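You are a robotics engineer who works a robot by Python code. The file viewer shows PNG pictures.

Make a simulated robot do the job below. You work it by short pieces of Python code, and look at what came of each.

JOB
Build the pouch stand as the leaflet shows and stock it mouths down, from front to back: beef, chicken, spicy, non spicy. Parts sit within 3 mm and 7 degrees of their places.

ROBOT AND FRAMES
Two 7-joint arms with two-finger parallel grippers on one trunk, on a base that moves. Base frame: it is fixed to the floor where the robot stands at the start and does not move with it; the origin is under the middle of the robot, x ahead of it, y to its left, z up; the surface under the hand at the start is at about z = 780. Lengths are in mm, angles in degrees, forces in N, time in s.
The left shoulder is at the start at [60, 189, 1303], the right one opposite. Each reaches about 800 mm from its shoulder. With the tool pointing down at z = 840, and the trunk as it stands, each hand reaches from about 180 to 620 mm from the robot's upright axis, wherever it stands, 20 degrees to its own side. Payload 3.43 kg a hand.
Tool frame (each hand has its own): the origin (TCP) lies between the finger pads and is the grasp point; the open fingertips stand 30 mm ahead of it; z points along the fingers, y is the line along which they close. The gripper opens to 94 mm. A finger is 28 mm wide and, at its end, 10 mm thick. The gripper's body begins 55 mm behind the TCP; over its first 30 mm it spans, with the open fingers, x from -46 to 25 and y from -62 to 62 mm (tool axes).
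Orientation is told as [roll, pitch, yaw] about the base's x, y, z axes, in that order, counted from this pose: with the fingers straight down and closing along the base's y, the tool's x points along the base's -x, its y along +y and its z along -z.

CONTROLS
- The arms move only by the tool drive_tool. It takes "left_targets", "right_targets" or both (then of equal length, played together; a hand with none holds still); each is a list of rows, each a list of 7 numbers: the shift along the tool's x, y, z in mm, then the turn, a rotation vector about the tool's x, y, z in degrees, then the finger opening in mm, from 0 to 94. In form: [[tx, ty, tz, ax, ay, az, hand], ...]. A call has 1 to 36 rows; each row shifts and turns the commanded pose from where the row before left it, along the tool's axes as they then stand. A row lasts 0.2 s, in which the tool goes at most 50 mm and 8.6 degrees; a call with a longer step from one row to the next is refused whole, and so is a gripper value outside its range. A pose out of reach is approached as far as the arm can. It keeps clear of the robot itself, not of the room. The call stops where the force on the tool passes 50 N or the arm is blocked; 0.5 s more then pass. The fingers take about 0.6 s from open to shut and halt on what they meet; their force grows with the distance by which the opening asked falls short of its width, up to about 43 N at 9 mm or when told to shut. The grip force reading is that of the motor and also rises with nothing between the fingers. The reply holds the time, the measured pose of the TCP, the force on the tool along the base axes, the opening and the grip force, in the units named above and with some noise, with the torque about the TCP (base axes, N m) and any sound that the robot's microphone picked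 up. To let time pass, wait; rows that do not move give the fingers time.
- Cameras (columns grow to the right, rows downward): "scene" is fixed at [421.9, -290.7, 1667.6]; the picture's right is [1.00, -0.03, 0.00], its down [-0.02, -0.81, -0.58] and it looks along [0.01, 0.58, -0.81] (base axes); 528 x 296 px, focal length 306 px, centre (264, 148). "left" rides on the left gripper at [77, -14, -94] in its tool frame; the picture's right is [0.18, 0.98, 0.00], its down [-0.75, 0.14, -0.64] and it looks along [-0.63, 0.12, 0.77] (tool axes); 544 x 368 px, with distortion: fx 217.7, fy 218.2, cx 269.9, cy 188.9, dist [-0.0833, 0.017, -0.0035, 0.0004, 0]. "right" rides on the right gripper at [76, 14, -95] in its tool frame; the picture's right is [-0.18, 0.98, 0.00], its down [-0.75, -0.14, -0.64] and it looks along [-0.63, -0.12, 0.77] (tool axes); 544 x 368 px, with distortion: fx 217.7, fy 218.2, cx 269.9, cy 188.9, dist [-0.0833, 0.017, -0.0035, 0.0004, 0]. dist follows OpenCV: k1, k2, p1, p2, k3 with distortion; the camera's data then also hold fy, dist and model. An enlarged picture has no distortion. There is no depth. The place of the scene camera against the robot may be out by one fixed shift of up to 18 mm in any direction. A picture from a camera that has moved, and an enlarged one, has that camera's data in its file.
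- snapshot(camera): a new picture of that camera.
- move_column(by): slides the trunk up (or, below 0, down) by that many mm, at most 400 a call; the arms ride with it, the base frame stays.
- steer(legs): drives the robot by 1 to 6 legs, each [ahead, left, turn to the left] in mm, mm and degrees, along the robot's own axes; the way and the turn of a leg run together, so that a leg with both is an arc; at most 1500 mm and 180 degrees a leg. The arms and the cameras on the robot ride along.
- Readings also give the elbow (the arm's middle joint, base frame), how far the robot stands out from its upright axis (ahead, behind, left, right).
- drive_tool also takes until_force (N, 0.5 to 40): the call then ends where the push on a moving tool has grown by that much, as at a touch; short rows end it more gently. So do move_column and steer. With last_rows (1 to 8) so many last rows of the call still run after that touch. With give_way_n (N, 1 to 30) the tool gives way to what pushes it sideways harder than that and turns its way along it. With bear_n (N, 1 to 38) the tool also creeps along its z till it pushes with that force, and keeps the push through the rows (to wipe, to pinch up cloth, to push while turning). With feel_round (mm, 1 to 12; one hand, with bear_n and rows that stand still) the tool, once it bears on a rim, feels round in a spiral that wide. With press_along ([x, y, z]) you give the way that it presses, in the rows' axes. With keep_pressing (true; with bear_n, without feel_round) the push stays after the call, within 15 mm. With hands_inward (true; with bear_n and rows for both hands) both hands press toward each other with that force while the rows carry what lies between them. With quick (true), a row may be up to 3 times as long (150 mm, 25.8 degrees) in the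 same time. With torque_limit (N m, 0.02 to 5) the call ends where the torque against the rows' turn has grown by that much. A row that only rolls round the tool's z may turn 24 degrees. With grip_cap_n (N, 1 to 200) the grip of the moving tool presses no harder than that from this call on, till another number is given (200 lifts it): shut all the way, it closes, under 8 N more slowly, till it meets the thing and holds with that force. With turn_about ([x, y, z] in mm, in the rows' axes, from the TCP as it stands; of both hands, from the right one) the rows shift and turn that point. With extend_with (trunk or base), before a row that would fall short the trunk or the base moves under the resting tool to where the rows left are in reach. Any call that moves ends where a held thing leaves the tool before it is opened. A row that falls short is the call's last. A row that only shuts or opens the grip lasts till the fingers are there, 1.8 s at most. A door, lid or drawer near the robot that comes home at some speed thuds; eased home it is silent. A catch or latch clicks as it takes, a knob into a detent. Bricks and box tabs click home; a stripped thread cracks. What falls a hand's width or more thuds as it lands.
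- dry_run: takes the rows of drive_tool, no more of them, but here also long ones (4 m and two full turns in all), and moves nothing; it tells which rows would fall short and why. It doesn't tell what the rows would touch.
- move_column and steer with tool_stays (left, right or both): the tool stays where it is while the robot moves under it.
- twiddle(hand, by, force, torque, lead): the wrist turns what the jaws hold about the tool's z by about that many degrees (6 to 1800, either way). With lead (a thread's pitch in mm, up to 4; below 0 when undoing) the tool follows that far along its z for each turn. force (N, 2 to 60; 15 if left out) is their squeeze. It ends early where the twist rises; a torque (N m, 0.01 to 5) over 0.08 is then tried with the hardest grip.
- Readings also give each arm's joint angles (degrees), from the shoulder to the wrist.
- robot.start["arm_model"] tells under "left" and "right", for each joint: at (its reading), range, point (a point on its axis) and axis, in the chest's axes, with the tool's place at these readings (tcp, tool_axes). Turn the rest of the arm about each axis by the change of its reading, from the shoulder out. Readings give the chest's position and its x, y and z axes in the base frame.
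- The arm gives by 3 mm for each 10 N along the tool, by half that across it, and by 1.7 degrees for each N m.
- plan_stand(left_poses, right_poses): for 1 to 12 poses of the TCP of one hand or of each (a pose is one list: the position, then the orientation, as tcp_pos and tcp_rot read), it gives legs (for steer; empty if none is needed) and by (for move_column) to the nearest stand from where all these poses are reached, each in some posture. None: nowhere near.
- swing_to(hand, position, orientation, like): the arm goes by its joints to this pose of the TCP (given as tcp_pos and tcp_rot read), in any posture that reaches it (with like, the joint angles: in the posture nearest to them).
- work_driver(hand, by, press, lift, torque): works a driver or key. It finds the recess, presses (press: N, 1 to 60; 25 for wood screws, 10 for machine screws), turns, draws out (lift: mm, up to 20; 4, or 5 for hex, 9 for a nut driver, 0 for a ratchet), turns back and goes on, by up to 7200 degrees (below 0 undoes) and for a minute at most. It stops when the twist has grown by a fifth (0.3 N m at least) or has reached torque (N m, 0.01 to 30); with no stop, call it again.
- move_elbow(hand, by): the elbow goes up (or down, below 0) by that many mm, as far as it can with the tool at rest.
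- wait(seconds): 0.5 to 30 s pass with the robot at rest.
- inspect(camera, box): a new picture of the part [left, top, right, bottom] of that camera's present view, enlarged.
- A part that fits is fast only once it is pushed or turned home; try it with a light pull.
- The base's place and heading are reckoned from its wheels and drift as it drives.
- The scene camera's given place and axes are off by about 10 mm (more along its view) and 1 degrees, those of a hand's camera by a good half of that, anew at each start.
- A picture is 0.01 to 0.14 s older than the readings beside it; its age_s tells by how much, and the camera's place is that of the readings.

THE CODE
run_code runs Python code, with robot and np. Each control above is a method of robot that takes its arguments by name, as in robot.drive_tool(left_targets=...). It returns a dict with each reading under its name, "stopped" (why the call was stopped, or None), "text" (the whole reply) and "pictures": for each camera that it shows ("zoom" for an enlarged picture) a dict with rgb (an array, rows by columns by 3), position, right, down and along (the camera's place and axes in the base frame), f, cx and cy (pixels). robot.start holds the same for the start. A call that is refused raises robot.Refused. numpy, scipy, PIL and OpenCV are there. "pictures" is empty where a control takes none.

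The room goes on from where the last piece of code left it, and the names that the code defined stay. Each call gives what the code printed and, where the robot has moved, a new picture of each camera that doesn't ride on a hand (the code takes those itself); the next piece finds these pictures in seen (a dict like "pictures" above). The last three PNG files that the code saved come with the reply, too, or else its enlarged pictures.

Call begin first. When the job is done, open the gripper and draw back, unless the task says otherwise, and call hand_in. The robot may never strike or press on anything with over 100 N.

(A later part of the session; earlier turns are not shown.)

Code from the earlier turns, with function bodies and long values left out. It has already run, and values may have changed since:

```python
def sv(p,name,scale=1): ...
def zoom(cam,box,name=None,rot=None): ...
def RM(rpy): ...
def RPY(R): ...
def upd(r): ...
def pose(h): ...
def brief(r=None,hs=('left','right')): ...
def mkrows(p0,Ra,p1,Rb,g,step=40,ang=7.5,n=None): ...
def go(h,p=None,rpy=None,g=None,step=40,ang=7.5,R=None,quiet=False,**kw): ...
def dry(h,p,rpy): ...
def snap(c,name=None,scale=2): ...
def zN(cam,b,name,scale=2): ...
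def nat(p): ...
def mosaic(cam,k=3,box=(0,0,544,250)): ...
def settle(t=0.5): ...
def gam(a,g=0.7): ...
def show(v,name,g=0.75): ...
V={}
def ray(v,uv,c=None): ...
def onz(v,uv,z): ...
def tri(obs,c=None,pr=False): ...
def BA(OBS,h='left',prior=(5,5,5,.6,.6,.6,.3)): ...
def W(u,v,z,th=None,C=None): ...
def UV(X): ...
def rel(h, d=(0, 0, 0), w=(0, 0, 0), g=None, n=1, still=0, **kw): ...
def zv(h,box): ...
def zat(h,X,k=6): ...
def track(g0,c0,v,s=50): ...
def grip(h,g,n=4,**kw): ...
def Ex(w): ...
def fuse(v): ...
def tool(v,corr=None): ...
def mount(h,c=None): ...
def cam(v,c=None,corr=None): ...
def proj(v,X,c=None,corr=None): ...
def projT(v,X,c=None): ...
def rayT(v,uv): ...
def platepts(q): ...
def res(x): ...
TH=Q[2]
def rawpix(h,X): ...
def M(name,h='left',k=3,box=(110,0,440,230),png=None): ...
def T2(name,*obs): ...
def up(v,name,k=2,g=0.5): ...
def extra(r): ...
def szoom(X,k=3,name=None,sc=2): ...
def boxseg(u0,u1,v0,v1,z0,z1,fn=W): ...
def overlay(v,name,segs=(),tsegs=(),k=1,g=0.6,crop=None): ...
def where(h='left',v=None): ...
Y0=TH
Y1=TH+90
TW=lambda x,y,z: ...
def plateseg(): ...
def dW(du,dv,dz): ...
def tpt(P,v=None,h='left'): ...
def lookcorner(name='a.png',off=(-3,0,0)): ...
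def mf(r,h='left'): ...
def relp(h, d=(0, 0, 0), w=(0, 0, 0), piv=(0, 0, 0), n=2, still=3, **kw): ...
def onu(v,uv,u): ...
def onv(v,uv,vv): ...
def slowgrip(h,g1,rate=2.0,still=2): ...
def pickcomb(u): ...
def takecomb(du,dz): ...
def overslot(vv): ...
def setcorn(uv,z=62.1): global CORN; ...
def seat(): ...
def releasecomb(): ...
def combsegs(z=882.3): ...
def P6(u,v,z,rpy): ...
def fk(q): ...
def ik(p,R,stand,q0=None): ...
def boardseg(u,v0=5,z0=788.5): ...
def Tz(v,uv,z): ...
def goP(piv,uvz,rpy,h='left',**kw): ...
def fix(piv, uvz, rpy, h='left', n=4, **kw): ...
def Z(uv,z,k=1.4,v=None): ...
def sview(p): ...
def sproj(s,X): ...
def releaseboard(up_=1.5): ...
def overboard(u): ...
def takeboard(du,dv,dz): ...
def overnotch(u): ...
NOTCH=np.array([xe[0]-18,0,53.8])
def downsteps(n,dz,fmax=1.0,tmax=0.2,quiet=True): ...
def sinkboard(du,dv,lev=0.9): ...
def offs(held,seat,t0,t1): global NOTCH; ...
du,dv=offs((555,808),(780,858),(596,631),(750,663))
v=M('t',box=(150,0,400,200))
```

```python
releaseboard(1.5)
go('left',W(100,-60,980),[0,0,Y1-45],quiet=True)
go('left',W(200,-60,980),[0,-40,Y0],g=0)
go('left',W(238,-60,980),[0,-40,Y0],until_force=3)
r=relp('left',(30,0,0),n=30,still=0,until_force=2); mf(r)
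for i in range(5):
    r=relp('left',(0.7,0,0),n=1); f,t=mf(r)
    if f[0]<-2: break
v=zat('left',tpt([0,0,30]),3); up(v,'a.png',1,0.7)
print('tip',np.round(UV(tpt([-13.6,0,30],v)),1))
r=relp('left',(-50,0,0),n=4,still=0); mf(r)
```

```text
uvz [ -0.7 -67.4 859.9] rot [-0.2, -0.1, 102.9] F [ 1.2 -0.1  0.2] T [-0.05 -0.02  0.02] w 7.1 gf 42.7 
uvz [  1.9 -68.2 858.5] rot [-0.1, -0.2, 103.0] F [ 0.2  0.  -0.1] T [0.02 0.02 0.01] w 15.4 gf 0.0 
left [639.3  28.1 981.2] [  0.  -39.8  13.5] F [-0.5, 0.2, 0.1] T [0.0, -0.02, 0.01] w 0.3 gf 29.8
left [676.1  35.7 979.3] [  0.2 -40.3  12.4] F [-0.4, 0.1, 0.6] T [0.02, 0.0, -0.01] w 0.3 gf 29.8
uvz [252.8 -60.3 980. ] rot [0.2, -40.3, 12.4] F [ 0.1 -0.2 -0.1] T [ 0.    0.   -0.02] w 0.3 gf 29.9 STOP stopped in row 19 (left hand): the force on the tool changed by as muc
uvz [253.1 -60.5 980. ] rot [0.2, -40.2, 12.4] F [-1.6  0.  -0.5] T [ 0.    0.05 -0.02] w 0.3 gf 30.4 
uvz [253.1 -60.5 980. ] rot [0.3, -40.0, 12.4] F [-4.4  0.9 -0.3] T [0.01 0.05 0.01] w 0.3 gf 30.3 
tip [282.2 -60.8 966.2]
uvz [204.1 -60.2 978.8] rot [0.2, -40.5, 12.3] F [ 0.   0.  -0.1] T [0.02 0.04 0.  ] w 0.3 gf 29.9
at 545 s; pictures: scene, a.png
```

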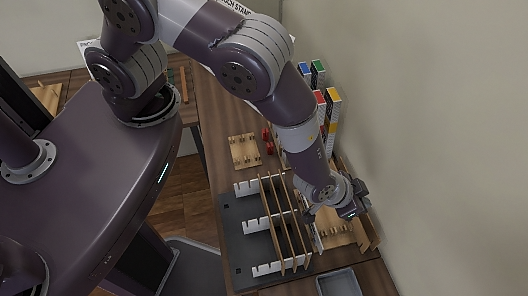

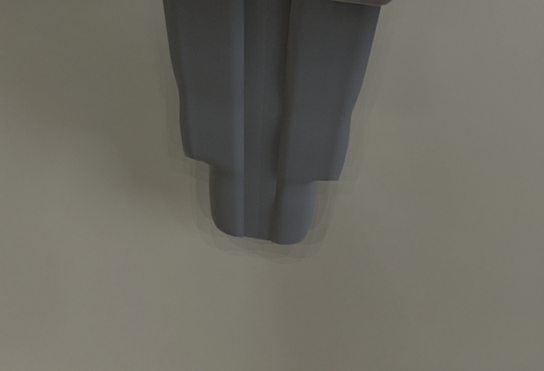

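```python
go('left',W(170,-61,970),[0,0,Y0+20],g=16,quiet=True)
go('left',W(190,-61,950),[0,0,Y1],quiet=True)
go('left',W(218,-61,905),[0,0,Y1],until_force=4)
r=fix([0,0,0],(227.5,-61.5,905),[0,0,Y1],n=5,until_force=3); mf(r)
v=M('t',box=(200,0,350,200),k=4); print(where(v=v))
overlay(v,'a.png',boxseg(226,230,-130.3,139.7,866.4,866.4)+boxseg(255,259,-130.3,139.7,866.4,866.4),k=1)
szoom(W(228,-61,1000),2.5,'b.png');
```

```text
left [656.1  29.9 905.7] [  0.1   0.  102.8] F [0.3, 0.9, 0.1] T [0.03, -0.01, -0.03] w 16.0 gf 0.1
uvz [226.9 -60.9 905.2] rot [0.0, 0.0, 102.8] F [-0.1  0.2 -0.1] T [ 0.    0.02 -0.02] w 16.0 gf 0.1 
(array([227.3, -61.7, 905.1]), array([  0.04,   0.03, 102.81]))
at 555 s; pictures: scene, a.png, b.png
```

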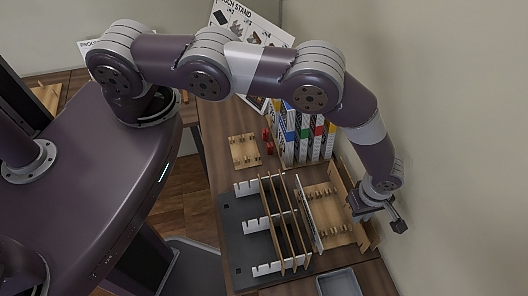

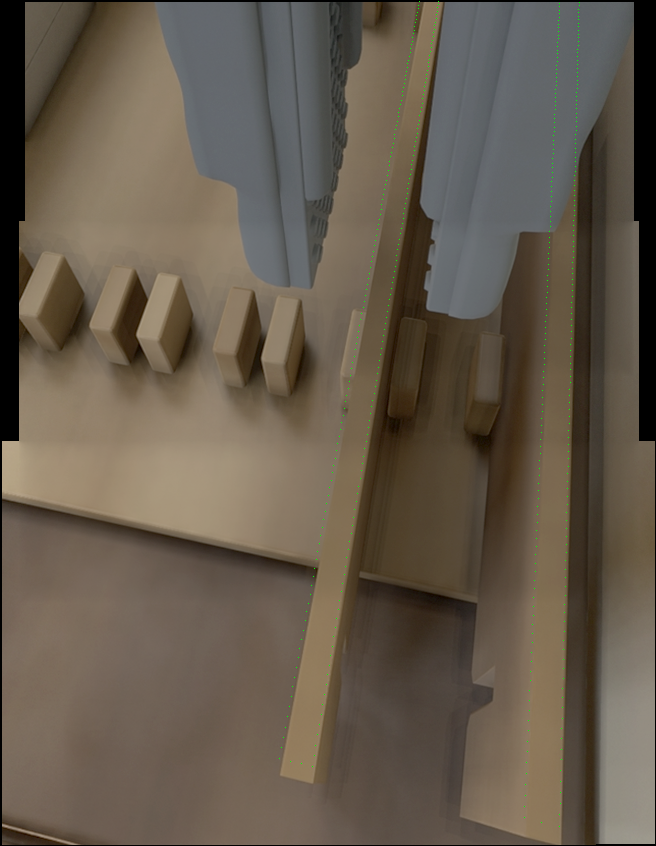

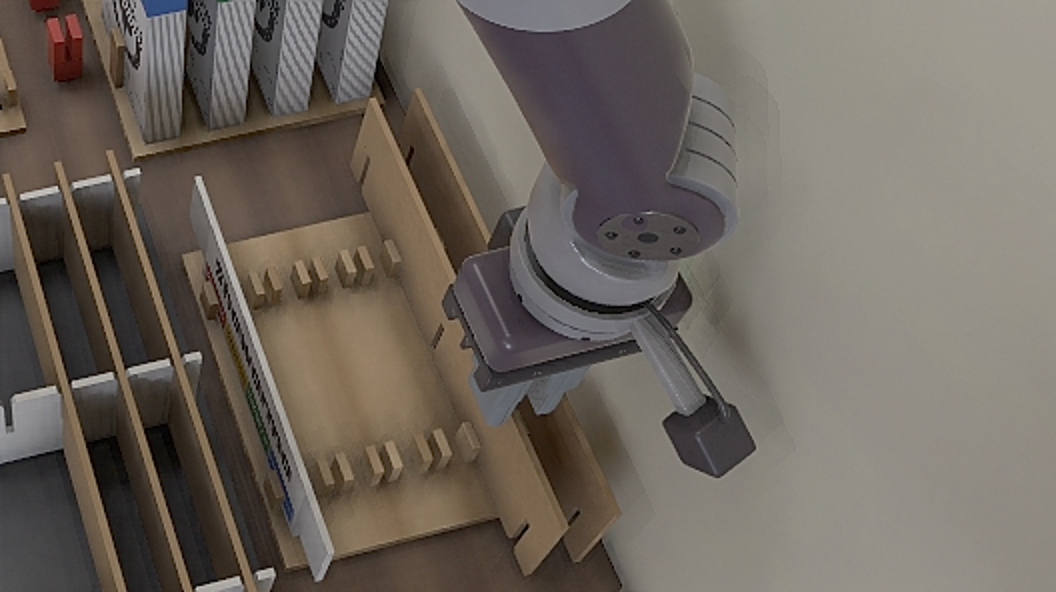

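```python
takeboard(0.4,0,-63); overnotch(-30.9)
```

```text
uvz [228.8 -60.8 842.6] rot [0.1, 0.0, 102.8] F [-0.2  0.2  1. ] T [0.02 0.01 0.02] w 16.0 gf 0.1 
uvz [229.  -61.3 842.7] rot [0.0, 0.0, 102.6] F [1.4 0.4 0.1] T [-0.03 -0.05 -0.14] w 7.3 gf 43.2 
uvz [227.4 -61.3 866.2] rot [0.0, 0.0, 102.9] F [ 0.1 -0.3 -0.1] T [-0.05  0.    0.  ] w 7.3 gf 42.8 
uvz [-29.  -68.3 941.8] rot [0.1, -1.1, 103.0] F [-0.1 -0.1 -0.4] T [-0.05 -0.02  0.04] w 7.3 gf 42.4 
(array([-29. , -68.8, 941.9]), array([  0.14,  -1.13, 102.96])) [ -29.1 -118.4  887.1]
at 569 s; pictures: scene, a.png
```

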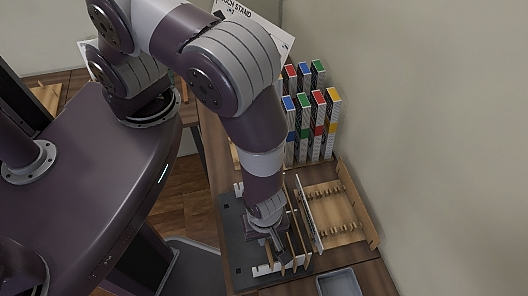

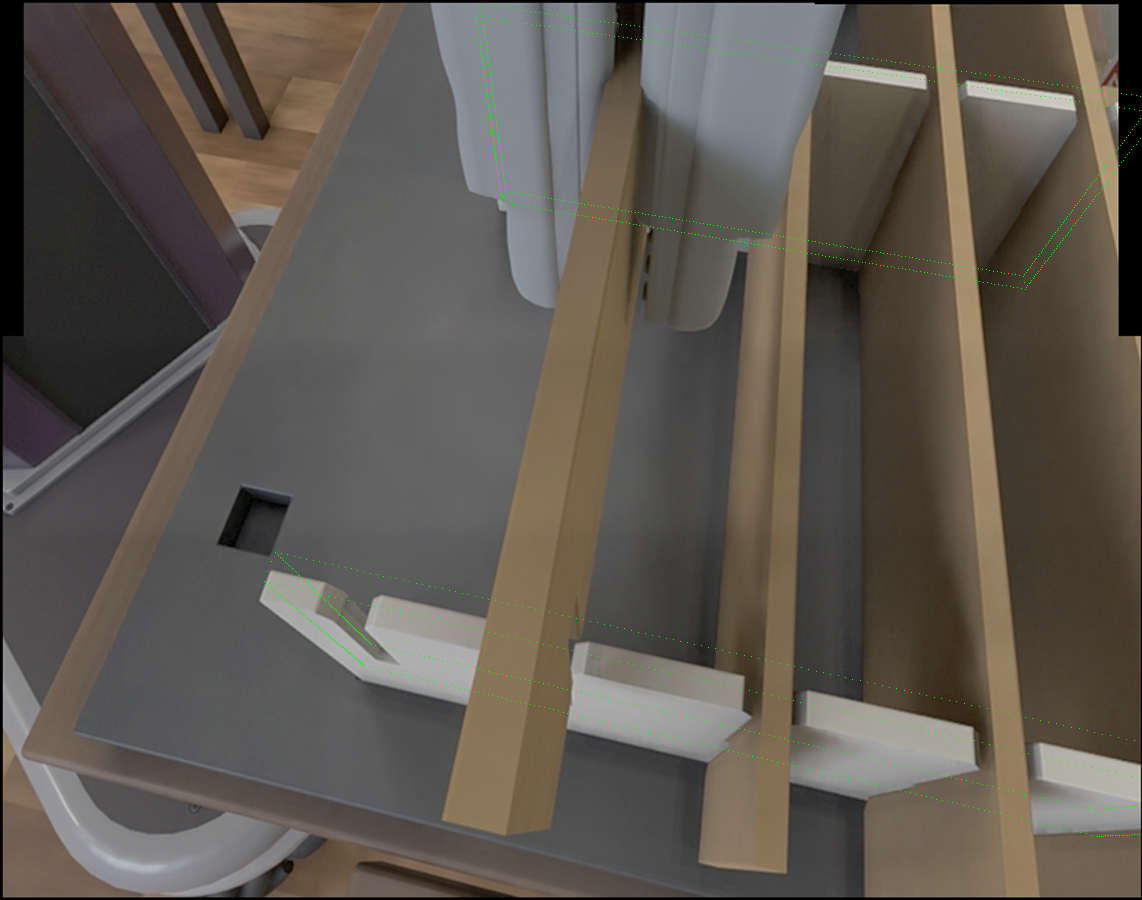

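```python
du,dv=offs((550,828),(773,872),(589,642),(743,676))
r=relp('left',(0,0,0),(0,0,-0.2),NOTCH,n=1,still=0)
print(sinkboard(du*0.8,dv,0.9))
v=M('t',box=(150,0,400,200)); print(where(v=v),np.round(UV(tpt(NOTCH,v)),1))
overlay(v,'a.png',k=1)
```

```text
xe [70.6 -2.2 53.8] du,dv -1.2 1.03
uvz [-29.7 -66.6 922.8] rot [0.1, -1.2, 102.3] F [ 0.4  0.1 -0.6] T [-0.03  0.03  0.  ] w 7.3 gf 42.9 
uvz [-29.4 -67.2 902.6] rot [-0.1, -0.4, 102.5] F [-0.1 -0.1 -0.9] T [-0.01  0.05 -0.03] w 7.3 gf 42.8 
uvz [-30.8 -65.8 888.6] rot [0.0, -0.4, 102.7] F [-0.2 -0.  -0.7] T [0.07 0.01 0.1 ] w 7.3 gf 43.2 
uvz [-29.2 -65.  863.8] rot [-0.1, -0.4, 102.7] F [ 0.   0.  -0.4] T [-0.02 -0.01  0.03] w 7.3 gf 42.9 
uvz [-30.5 -65.9 859.2] rot [-0.2, -0.2, 102.6] F [-1.2  0.4  5. ] T [-0.2   0.02  0.  ] w 7.3 gf 42.9 
seated?
(array([-30.2, -66.1, 858.6]), array([ -0.15,  -0.13, 102.57])) [ -30.3 -118.6  804.7]
at 589 s; pictures: scene, a.png
```

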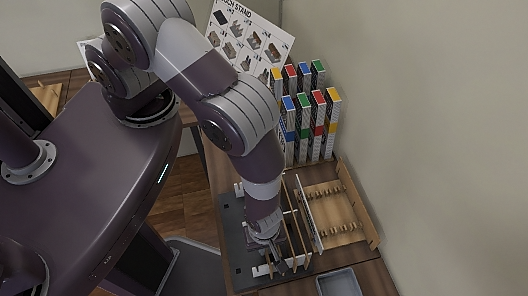

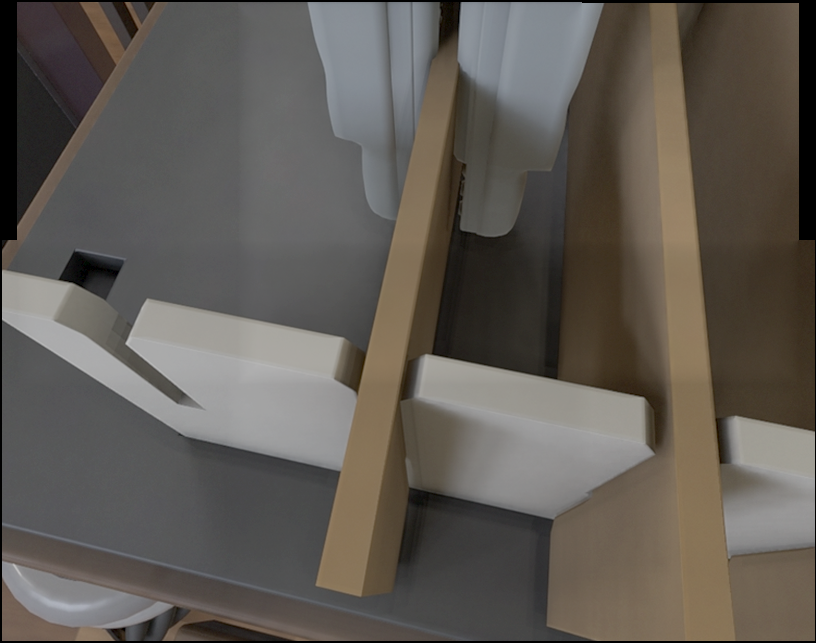

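```python
releaseboard(1.5)
AL=19
Rt=Ex(Ex([0,0,TH])@np.array([0,-AL,0]))@RM([0,0,Y1]); RT=RPY(Rt); print(RT)
PIN=np.array([0,0,25.])
go('left',W(150,-61,960),[0,0,Y1],g=18,quiet=True)
goP(PIN,(225,-61,915),RT)
s_,c_=np.sin(np.radians(AL)),np.cos(np.radians(AL))
r=fix(PIN,(256-20*s_,-61.5,861+20*c_),RT,n=10,until_force=3); mf(r)
v=M('t',box=(200,0,400,200),k=4); print(where(v=v),np.round(UV(tpt(PIN,v)),1),np.round(UV(tpt([0,-49.5,-54],v)),1))
overlay(v,'a.png',boxseg(255.3,259.3,-130.3,139.7,866.4,866.4),k=1)
```

```text
uvz [-30.7 -65.9 859.3] rot [-0.1, -0.1, 102.6] F [0.8 0.4 2.8] T [-0.23  0.01  0.03] w 7.3 gf 42.5 
uvz [-29.2 -66.3 857.9] rot [-0.1, -0.2, 102.6] F [0.1 0.2 0.3] T [ 0.01 -0.01  0.  ] w 15.3 gf 0.0 
[-19.           0.         102.92262571]
left [656.9  29.7 936.3] [-18.9   0.3 103.3] F [0.5, -0.7, 0.4] T [0.02, 0.02, 0.01] w 18.3 gf 0.0
uvz [243.  -62.8 903.6] rot [-19.1, -0.3, 103.0] F [ 0.2 -0.4 -0. ] T [-0.02  0.    0.02] w 18.3 gf 0.1 
(array([242.8, -62.6, 903.6]), array([-19.06,  -0.28, 103.12])) [250.9 -62.5 880. ] [271.9 -62.9 970.8]
at 601 s; pictures: scene, a.png
```

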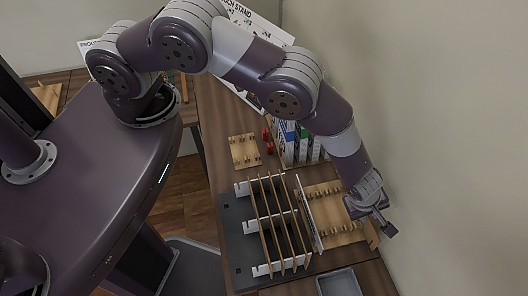

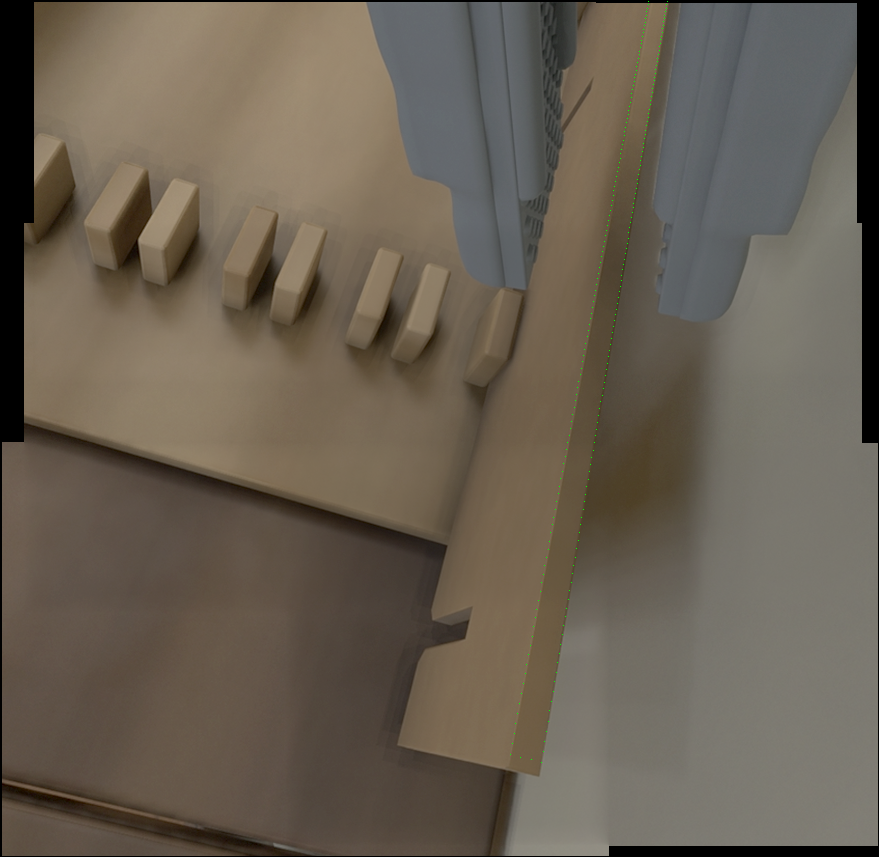

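```python
r=relp('left',(5.6,0,-19.8),n=12,until_force=2.5); mf(r); assert not r['stopped']
v=zat('left',tpt([20,0,25]),3); print(np.round(UV(tpt(PIN,v)),1),np.round(UV(tpt([0,-49.5,-54],v)),1)); up(v,'b.png',1,0.6)
r=grip('left',0,8,grip_cap_n=15); mf(r)
v=M('t',box=(200,0,400,200),k=4); print(where(v=v),np.round(UV(tpt(PIN,v)),1),np.round(UV(tpt([0,-49.5,-54],v)),1))
overlay(v,'a.png',boxseg(255.3,259.3,-130.3,139.7,866.4,866.4),k=1)
```

```text
uvz [248.4 -61.2 883.1] rot [-19.1, -0.2, 103.2] F [ 0.3 -0.   0. ] T [0.   0.   0.01] w 18.3 gf 0.0 
[256.2 -61.7 859.3] [277.2 -61.9 950.1]
uvz [246.6 -61.1 884.7] rot [-18.7, -0.2, 102.8] F [-1.8  0.5  0. ] T [ 0.05  0.27 -0.05] w 5.8 gf 13.5 
(array([246.5, -61.8, 884. ]), array([-18.65,  -0.22, 102.78])) [254.5 -61.7 860.3] [276.1 -62.1 951. ]
at 608 s; pictures: scene, b.png, a.png
```

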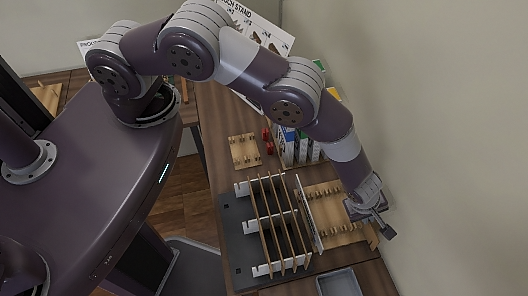

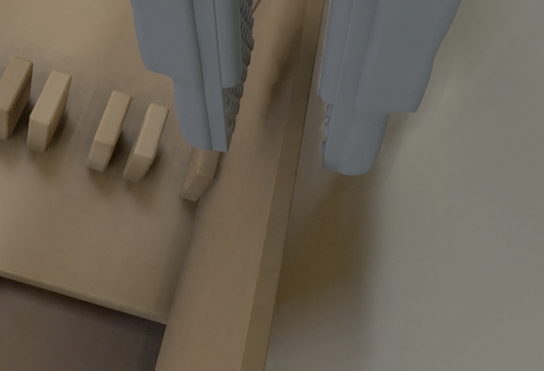

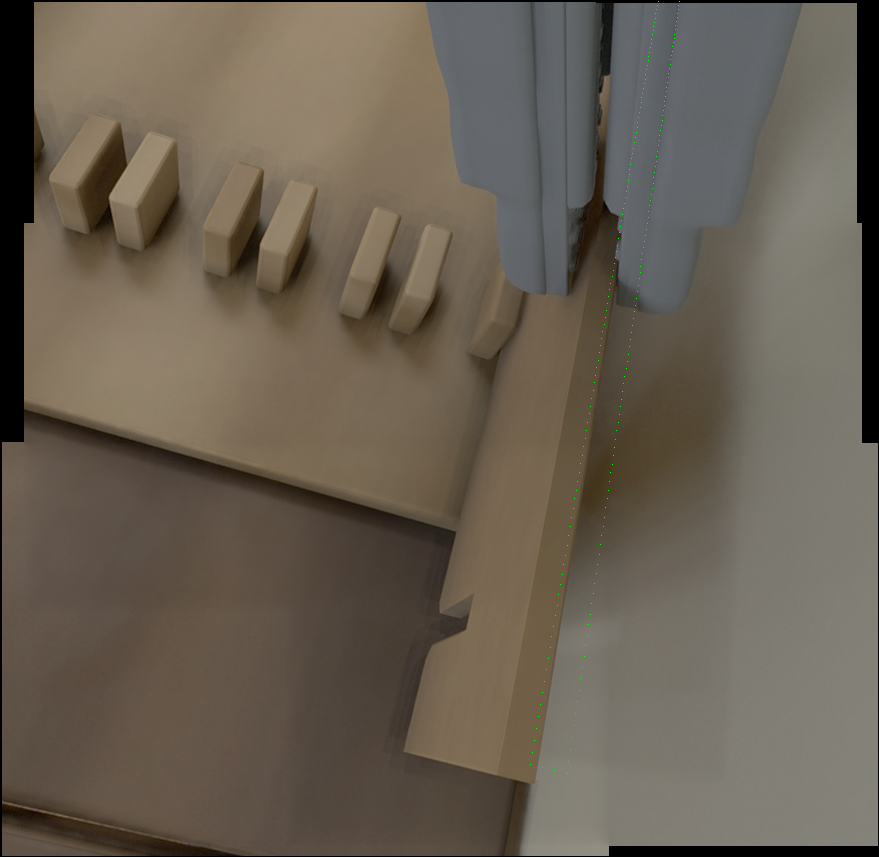

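```python
for d in [(-0.3,0,4),(-0.5,0,4),(-1,0,3),(-1.5,0,3),(-3,0,2.5),(-4,0,2.5),(-4,0,3)]:
    r=relp('left',d,n=3,still=2); f,t=mf(r)
    if r['stopped'] or r['left_gripper_width']<2 or np.linalg.norm(f)>9: break
v=M('t',box=(200,0,400,200),k=4); print(where(v=v),np.round(UV(tpt(PIN,v)),1))
overlay(v,'a.png',k=1)
szoom(W(250,0,860),4,'b.png');
```

```text
uvz [247.9 -61.6 886.7] rot [-18.8, 0.0, 102.8] F [-2.  -0.4 -1.5] T [-0.04  0.18 -0.05] w 5.8 gf 13.5 
uvz [246.4 -62.4 891.3] rot [-18.9, 0.0, 102.9] F [-1.6 -0.2 -1.3] T [-0.06  0.18 -0.05] w 5.7 gf 13.2 
uvz [245.6 -61.6 894. ] rot [-18.9, 0.0, 102.9] F [-1.7 -0.2 -1.3] T [-0.05  0.15  0.  ] w 5.5 gf 12.9 
uvz [244.4 -62.6 897.6] rot [-18.9, -0.1, 102.9] F [-1.3  0.  -1. ] T [-0.05  0.17  0.02] w 5.4 gf 11.5 
uvz [241.3 -62.2 900. ] rot [-18.7, -0.2, 102.9] F [-1.1  1.   0.2] T [-0.03  0.11  0.  ] w 5.2 gf 11.4 
uvz [237.2 -62.3 901.4] rot [-18.7, 0.2, 102.9] F [-1.5 -0.3 -0.7] T [-0.04  0.12 -0.02] w 4.1 gf 12.5 
uvz [234.1 -62.2 905.3] rot [-18.9, -0.3, 103.0] F [-0.   0.3 -0.2] T [-0.05  0.04  0.04] w 3.5 gf 11.6 
(array([234. , -62.4, 905.6]), array([-18.84,  -0.29, 103.05])) [242.  -62.3 881.9]
at 616 s; pictures: scene, a.png, b.png
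```

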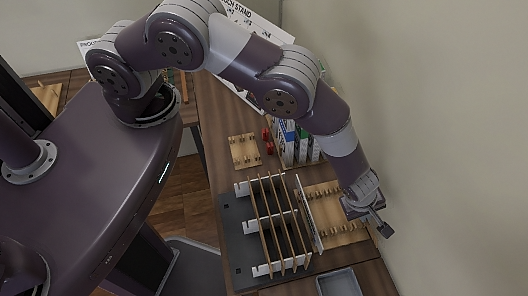

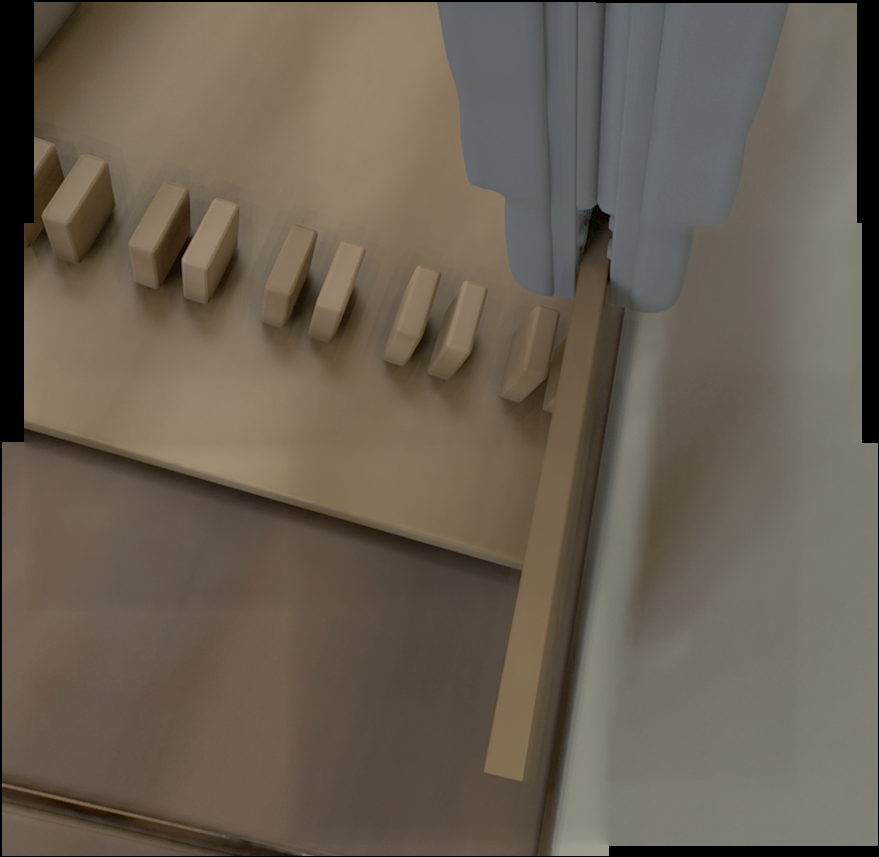

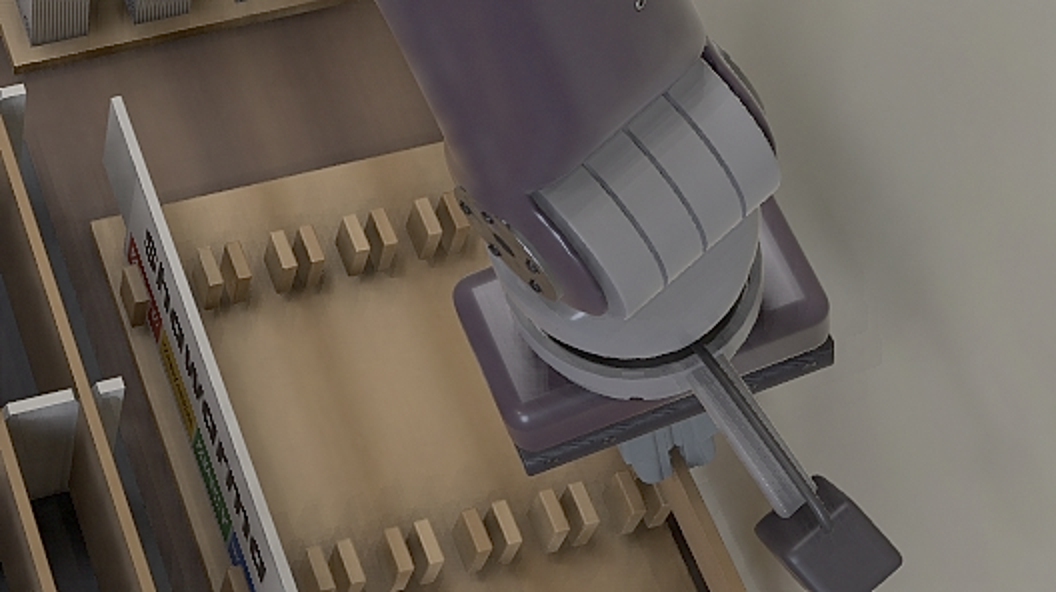

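```python
r=relp('left',(-8,0,14),n=5,still=0); mf(r)
r=relp('left',(-35,0,0),(0,AL,0),PIN,n=14,still=3); mf(r)
v=M('t',box=(200,0,400,200),k=4); print(where(v=v),np.round(UV(tpt(PIN,v)),1))
overlay(v,'a.png',tsegs=boxseg(69.5-270,69.5,-2,2,19,97,TW),k=1)
szoom(W(200,0,860),3,'b.png');
```

```text
uvz [225.4 -62.8 920.2] rot [-18.9, -0.2, 103.1] F [-0.2 -0.9 -0.6] T [-0.03  0.02 -0.02] w 3.5 gf 11.4 
uvz [198.7 -62.  921. ] rot [0.0, -0.3, 102.7] F [-0.3 -0.1  0. ] T [-0.02  0.01 -0.02] w 3.5 gf 11.8 
(array([198.8, -61.9, 921.1]), array([ -0.07,  -0.17, 102.59])) [198.9 -61.8 896.1]
at 621 s; pictures: scene, a.png, b.png
```

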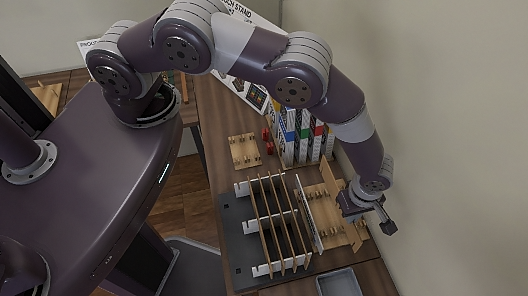

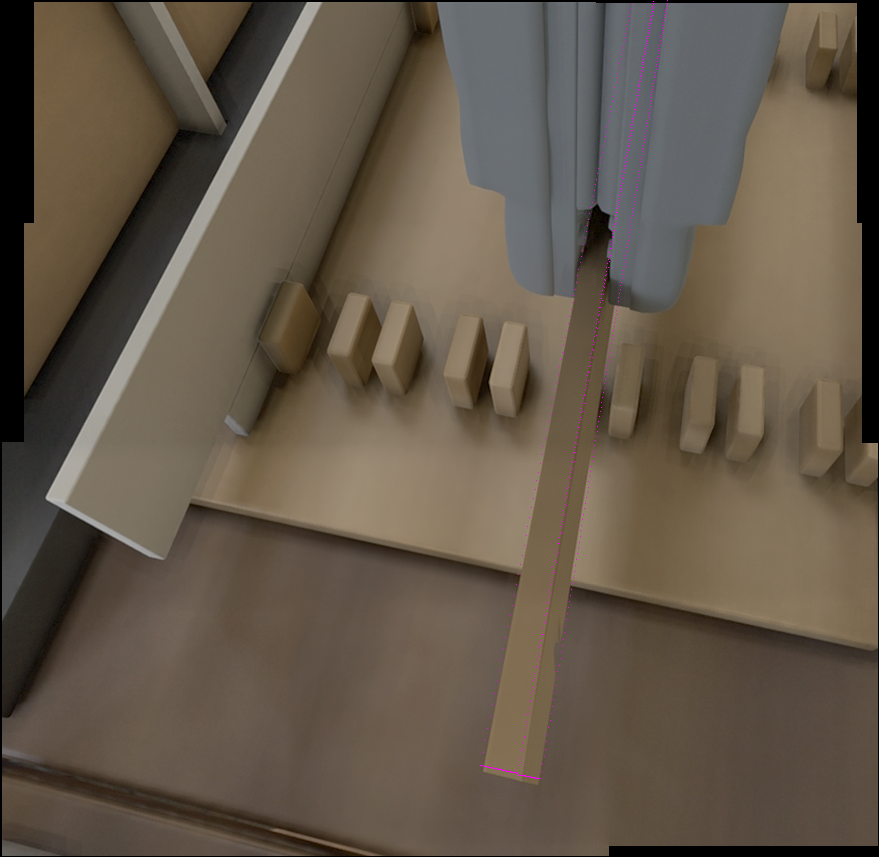

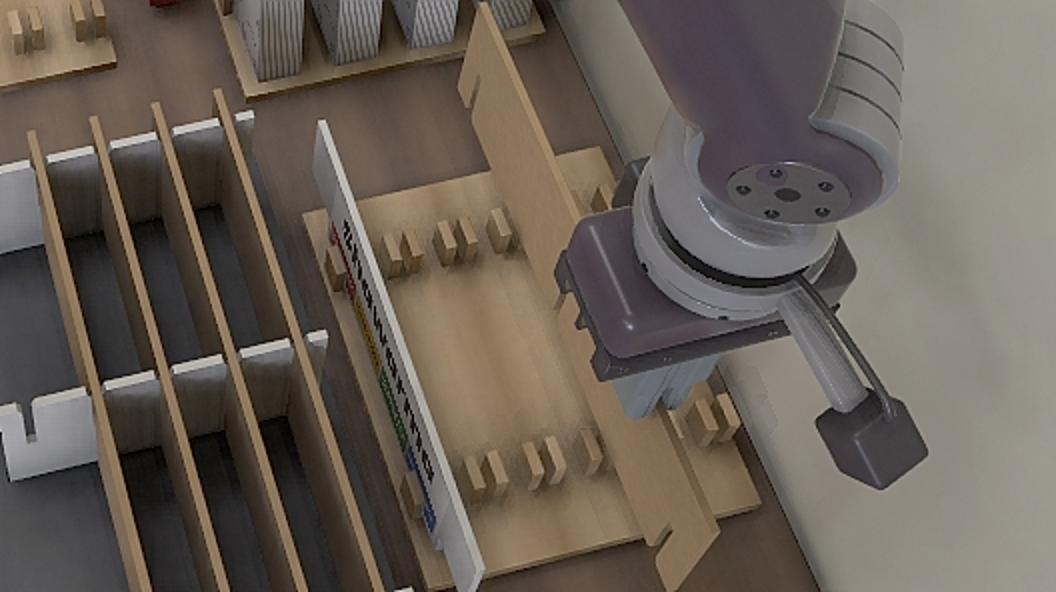

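```python
v=V['t']
print('stubs',[Z(uv,804.5,1).tolist() for uv in [(484,320),(470,378),(506,323),(494,385),(622,345),(612,404),(715,359),(703,420),(741,366)]])
print('board bottom right',[Z(uv,824,1).tolist() for uv in [(538,783),(570,588),(603,375)]])
```

```text
stubs [[168.0, -46.8, 804.5], [168.3, -61.5, 804.5], [173.7, -46.6, 804.5], [174.3, -62.1, 804.5], [203.1, -46.9, 804.5], [202.8, -61.4, 804.5], [226.0, -46.2, 804.5], [224.3, -61.2, 804.5], [232.4, -46.8, 804.5]]
board bottom right [[200.2, -131.7, 824.0], [200.4, -102.9, 824.0], [200.2, -62.1, 824.0]]
at 621 s; pictures: none, as the robot has not moved
```

```python
r=relp('left',(1.7,0,-14),(0,0,0.2),n=5,still=1,until_force=2); mf(r)
ok=downsteps(13,1.7,0.9,0.12)
print(ok,np.round(UV(tpt([0,0,97])),1))
v=M('t',box=(200,0,400,200),k=4); overlay(v,'a.png',k=1)
```

```text
uvz [201.1 -63.2 906.1] rot [0.0, -0.3, 103.1] F [ 0.7  0.  -0.6] T [-0.02 -0.03  0.02] w 3.5 gf 12.4 
uvz [200.4 -63.2 896.7] rot [0.0, -0.3, 103.1] F [-0.   0.6  1.5] T [-0.01  0.02  0.05] w 0.8 gf 0.0 
False [200.4 -62.7 799.7]
at 629 s; pictures: scene, a.png
```

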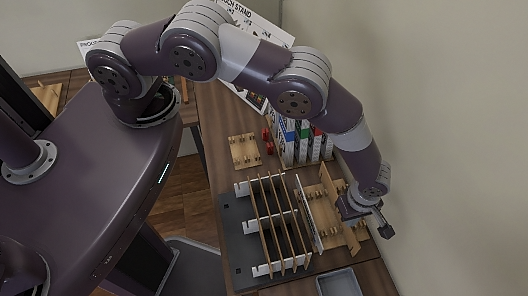

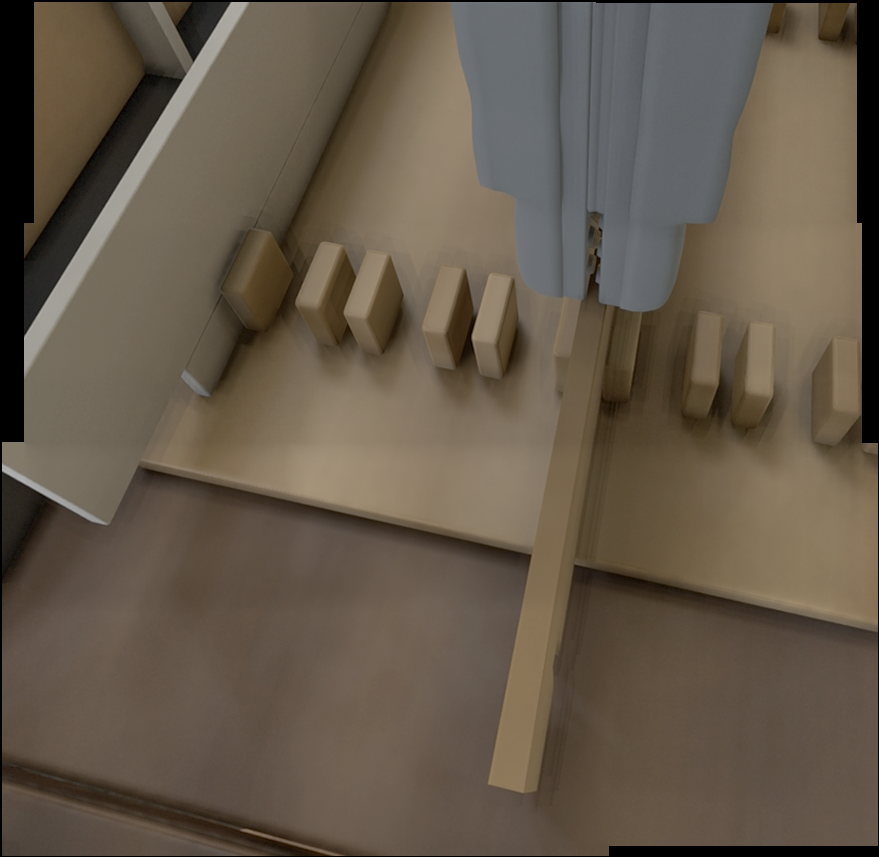

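```python
r=relp('left',(0,0,9),n=2); mf(r)
r=grip('left',16,4,grip_cap_n=200); mf(r)
v=M('t',box=(200,0,350,200),k=4); print(where(v=v))
overlay(v,'a.png',boxseg(198,202,-131.5,138.5,866.4,866.4),k=1)
szoom(W(200,0,860),3,'b.png');
```

```text
uvz [199.2 -63.3 903.3] rot [0.0, -0.3, 103.1] F [-0.2  0.4  0.3] T [ 0.02 -0.01 -0.01] w 0.8 gf 0.1 
uvz [199.5 -63.3 903.8] rot [0.1, -0.4, 103.1] F [ 0.2  0.1 -0.3] T [-0.   -0.01  0.01] w 15.4 gf 0.0 
(array([200.1, -63.2, 903.5]), array([  0.04,  -0.42, 103.09]))
at 631 s; pictures: scene, a.png, b.png
```

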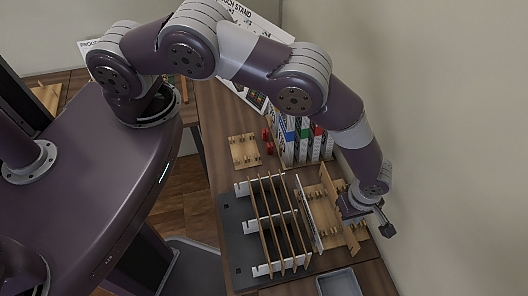

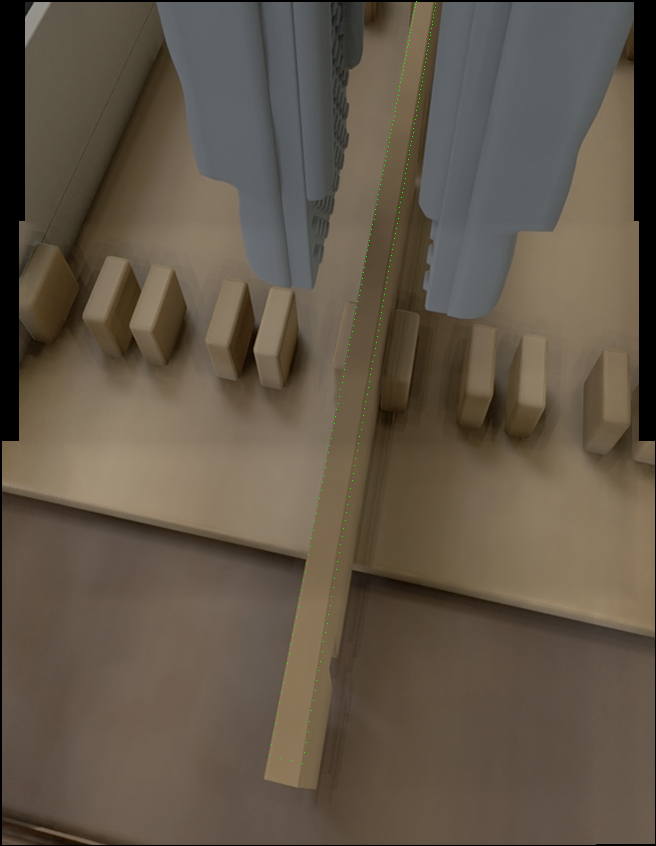

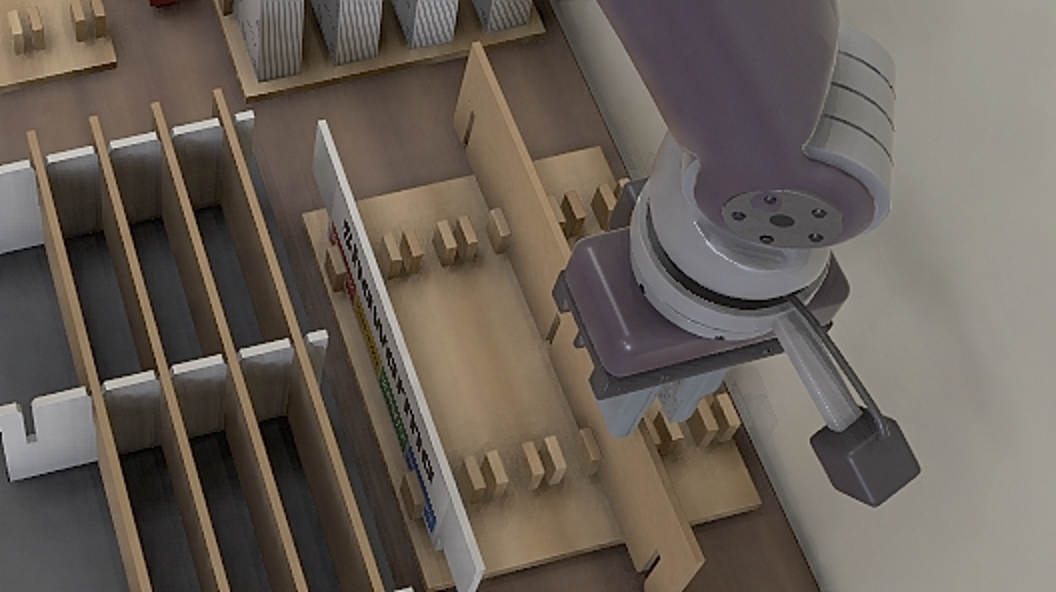

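```python
r=relp('left',(0,0,0),(-0.35,0,-0.15),n=1,still=0)
NOTCH=np.array([51,0,53.8])
takeboard(-0.2,0,-61); overnotch(-62.2)
```

```text
uvz [199.7 -62.  842.7] rot [0.1, 0.1, 103.1] F [-1.  -0.5  0. ] T [ 0.    0.   -0.02] w 15.4 gf 0.0 
uvz [199.8 -61.8 842.7] rot [0.2, 0.1, 102.9] F [ 0.8 -0.3  0. ] T [-0.   -0.05 -0.16] w 7.3 gf 42.6 
uvz [200.2 -63.6 867.4] rot [0.2, 0.2, 103.0] F [-0.1 -0.8 -0.4] T [-0.02 -0.01  0.  ] w 7.3 gf 42.9 
uvz [-61.  -69.8 942.7] rot [-0.1, -1.4, 102.7] F [ 0.1 -0.1 -0.6] T [-0.03  0.02 -0.03] w 7.3 gf 42.6 
(array([-60.7, -69.5, 942.3]), array([ -0.15,  -1.35, 102.68])) [ -60.8 -119.2  887.4]
at 646 s; pictures: scene, a.png
```

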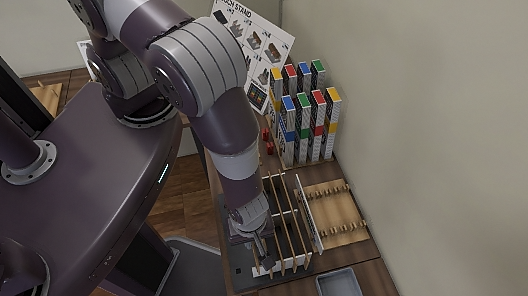

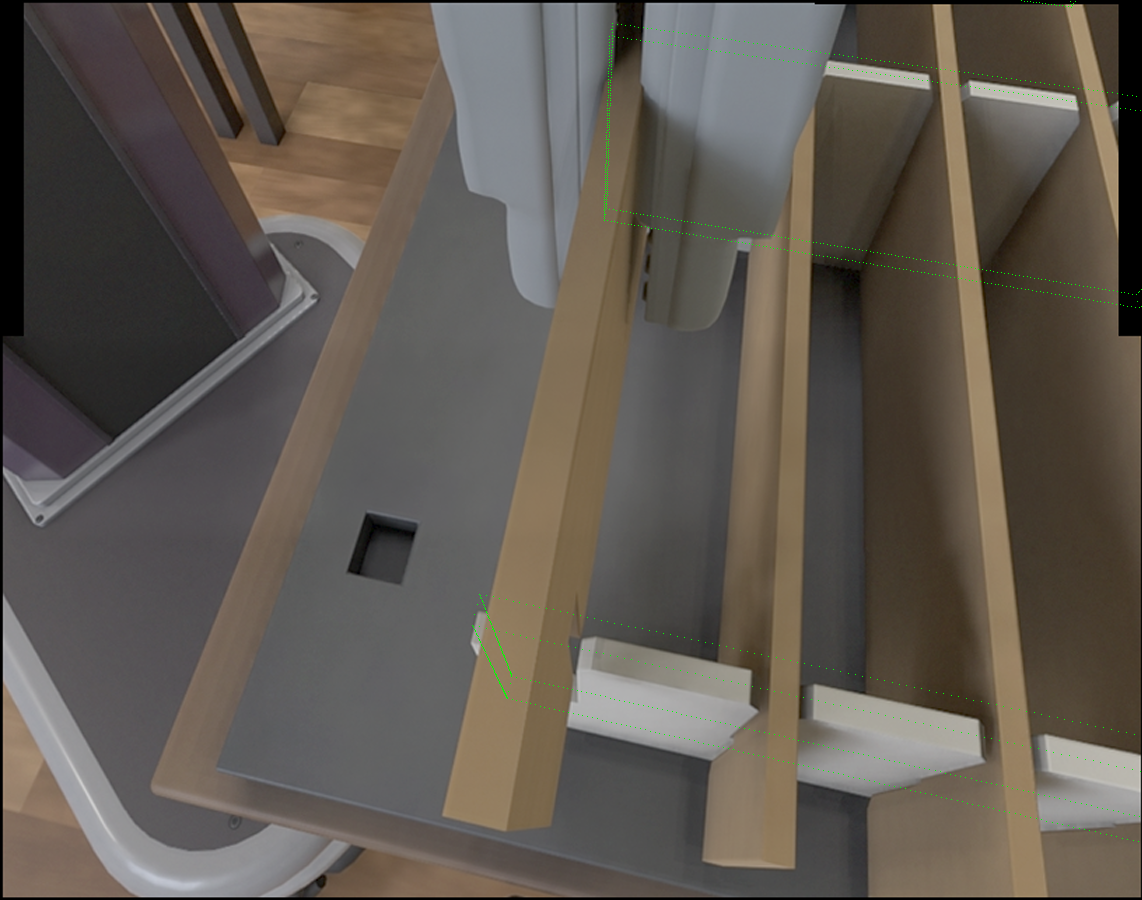

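```python
du,dv=offs((551,825),(780,867),(596,637),(751,670))
print(sinkboard(du*0.8,dv,1.0))
v=M('t',box=(150,0,400,200)); print(where(v=v),np.round(UV(tpt(NOTCH,v)),1))
overlay(v,'a.png',k=1)
```

```text
xe [70.3 -2.3 53.8] du,dv -0.14 1.4
uvz [-61.7 -66.1 922.3] rot [-0.1, -1.4, 102.8] F [ 0.2  0.7 -0.4] T [-0.04 -0.02 -0.01] w 7.3 gf 42.7 
uvz [-61.9 -66.7 903.1] rot [-0.3, -0.4, 102.6] F [-0.4  0.2 -0.7] T [-0.   -0.01  0.  ] w 7.3 gf 43.3 
uvz [-61.4 -66.5 888.6] rot [-0.4, -0.3, 102.7] F [-0.3  0.  -0.4] T [-0.01 -0.02 -0.02] w 7.3 gf 43.3 
uvz [-61.9 -66.6 883.8] rot [-0.4, -0.4, 102.7] F [-1.8  0.5 -0.1] T [-0.01  0.03 -0.07] w 7.3 gf 43.0 STOP stopped in row 4 (left hand): the force on the tool changed by as much
hit low
(array([-61.1, -66.6, 883.9]), array([ -0.37,  -0.35, 102.64])) [ -61.  -118.5  829.8]
at 660 s; pictures: scene, a.png
```

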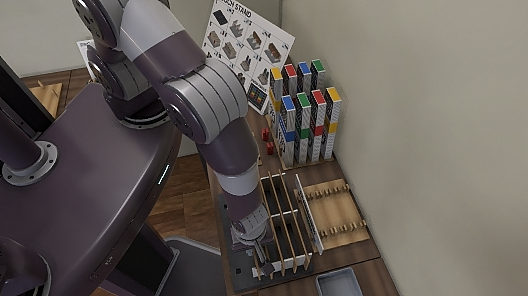

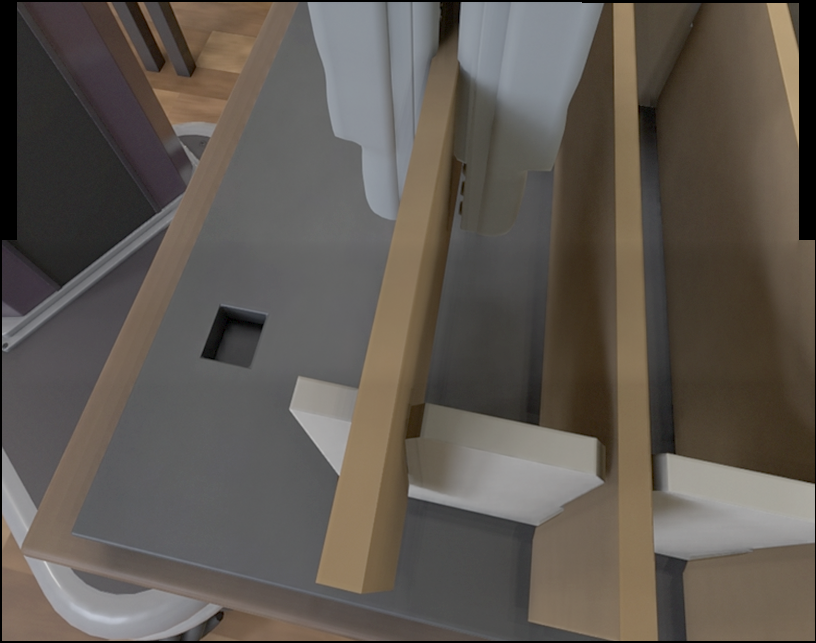

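```python
r=relp('left',(-0.4,0,-2),(-0.2,0,0),NOTCH,n=1); mf(r)
print(downsteps(7,3,2.5,0.35)); print(downsteps(6,1.5,2.5,0.35))
print(np.round(UV(tpt(NOTCH)),1))
```

```text
uvz [-61.4 -66.4 881.4] rot [-0.2, 0.1, 102.7] F [-0.2  0.2 -0.4] T [-0.04 -0.02 -0.02] w 7.3 gf 43.3 
uvz [-61.  -65.9 859.5] rot [-0.1, 0.1, 102.7] F [ 0.2  0.3 -0.6] T [-0.02  0.01 -0.02] w 7.3 gf 43.1 
True
uvz [-61.3 -65.8 859.9] rot [-0.2, 0.1, 102.7] F [-0.7  1.   4.9] T [-0.05  0.02  0.01] w 7.3 gf 43.1 
False
[ -61.3 -118.2  806.2]
at 668 s; pictures: scene
```

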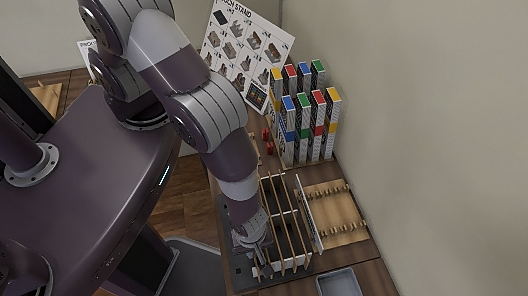

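```python
releaseboard(1.5)
go('left',W(-60,-30,1000),[0,0,Y0+40],g=94,quiet=True)
go('left',W(-110,0,980),[0,-12,Y0])
BU=[-62.2,-31.1,0,31.1,62.2]
def gridsegs():
    s=[]
    for u in BU: s+=boxseg(u-2,u+2,-135,135,882,882)
    for vv in (-117,0,117): s+=boxseg(-74.5,74.5,vv-2,vv+2,882.3,882.3)
    return s
v=M('g0',box=(60,0,490,230)); overlay(v,'a.png',gridsegs()+plateseg()[-12:])
go('left',W(-60,200,990),[0,0,Y0],quiet=True)
go('left',W(0,290,900),[0,0,Y0]); v=M('q0',k=4,box=(190,60,360,230)); show(v,'b.png',0.6)
```

```text
uvz [-61.3 -65.4 859.6] rot [-0.1, 0.1, 102.7] F [-0.3  0.8 -0.1] T [-0.06 -0.02 -0.01] w 7.3 gf 43.0 
uvz [-61.3 -65.6 859.4] rot [-0.1, 0.0, 102.7] F [-0.1  0.4 -0. ] T [-0.04  0.01 -0.01] w 15.1 gf 0.1 
left [323.6  17.3 978.2] [  0.2 -12.1  12.9] F [0.0, 0.3, 0.6] T [0.0, 0.0, -0.01] w 93.4 gf 0.0
["left hand out of reach, approached as far as the arm can: row 1 (row 1: the arm would meet the robot's body; short by 19.0 mm and 1.0 degrees)"]
left [325.3  42.2 976.4] [  0.5 -10.5  13. ] F [-1.0, -0.3, 0.3] T [-0.01, -0.04, 0.0] w 93.4 gf 0.1
['left hand out of reach, approached as far as the arm can: row 1 (row 1: joint 2, 3, 7 at its end (1 is at the shoulder); short by 27.0 mm and 1.0 degrees)']
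at 679 s; pictures: scene, a.png, b.png
```

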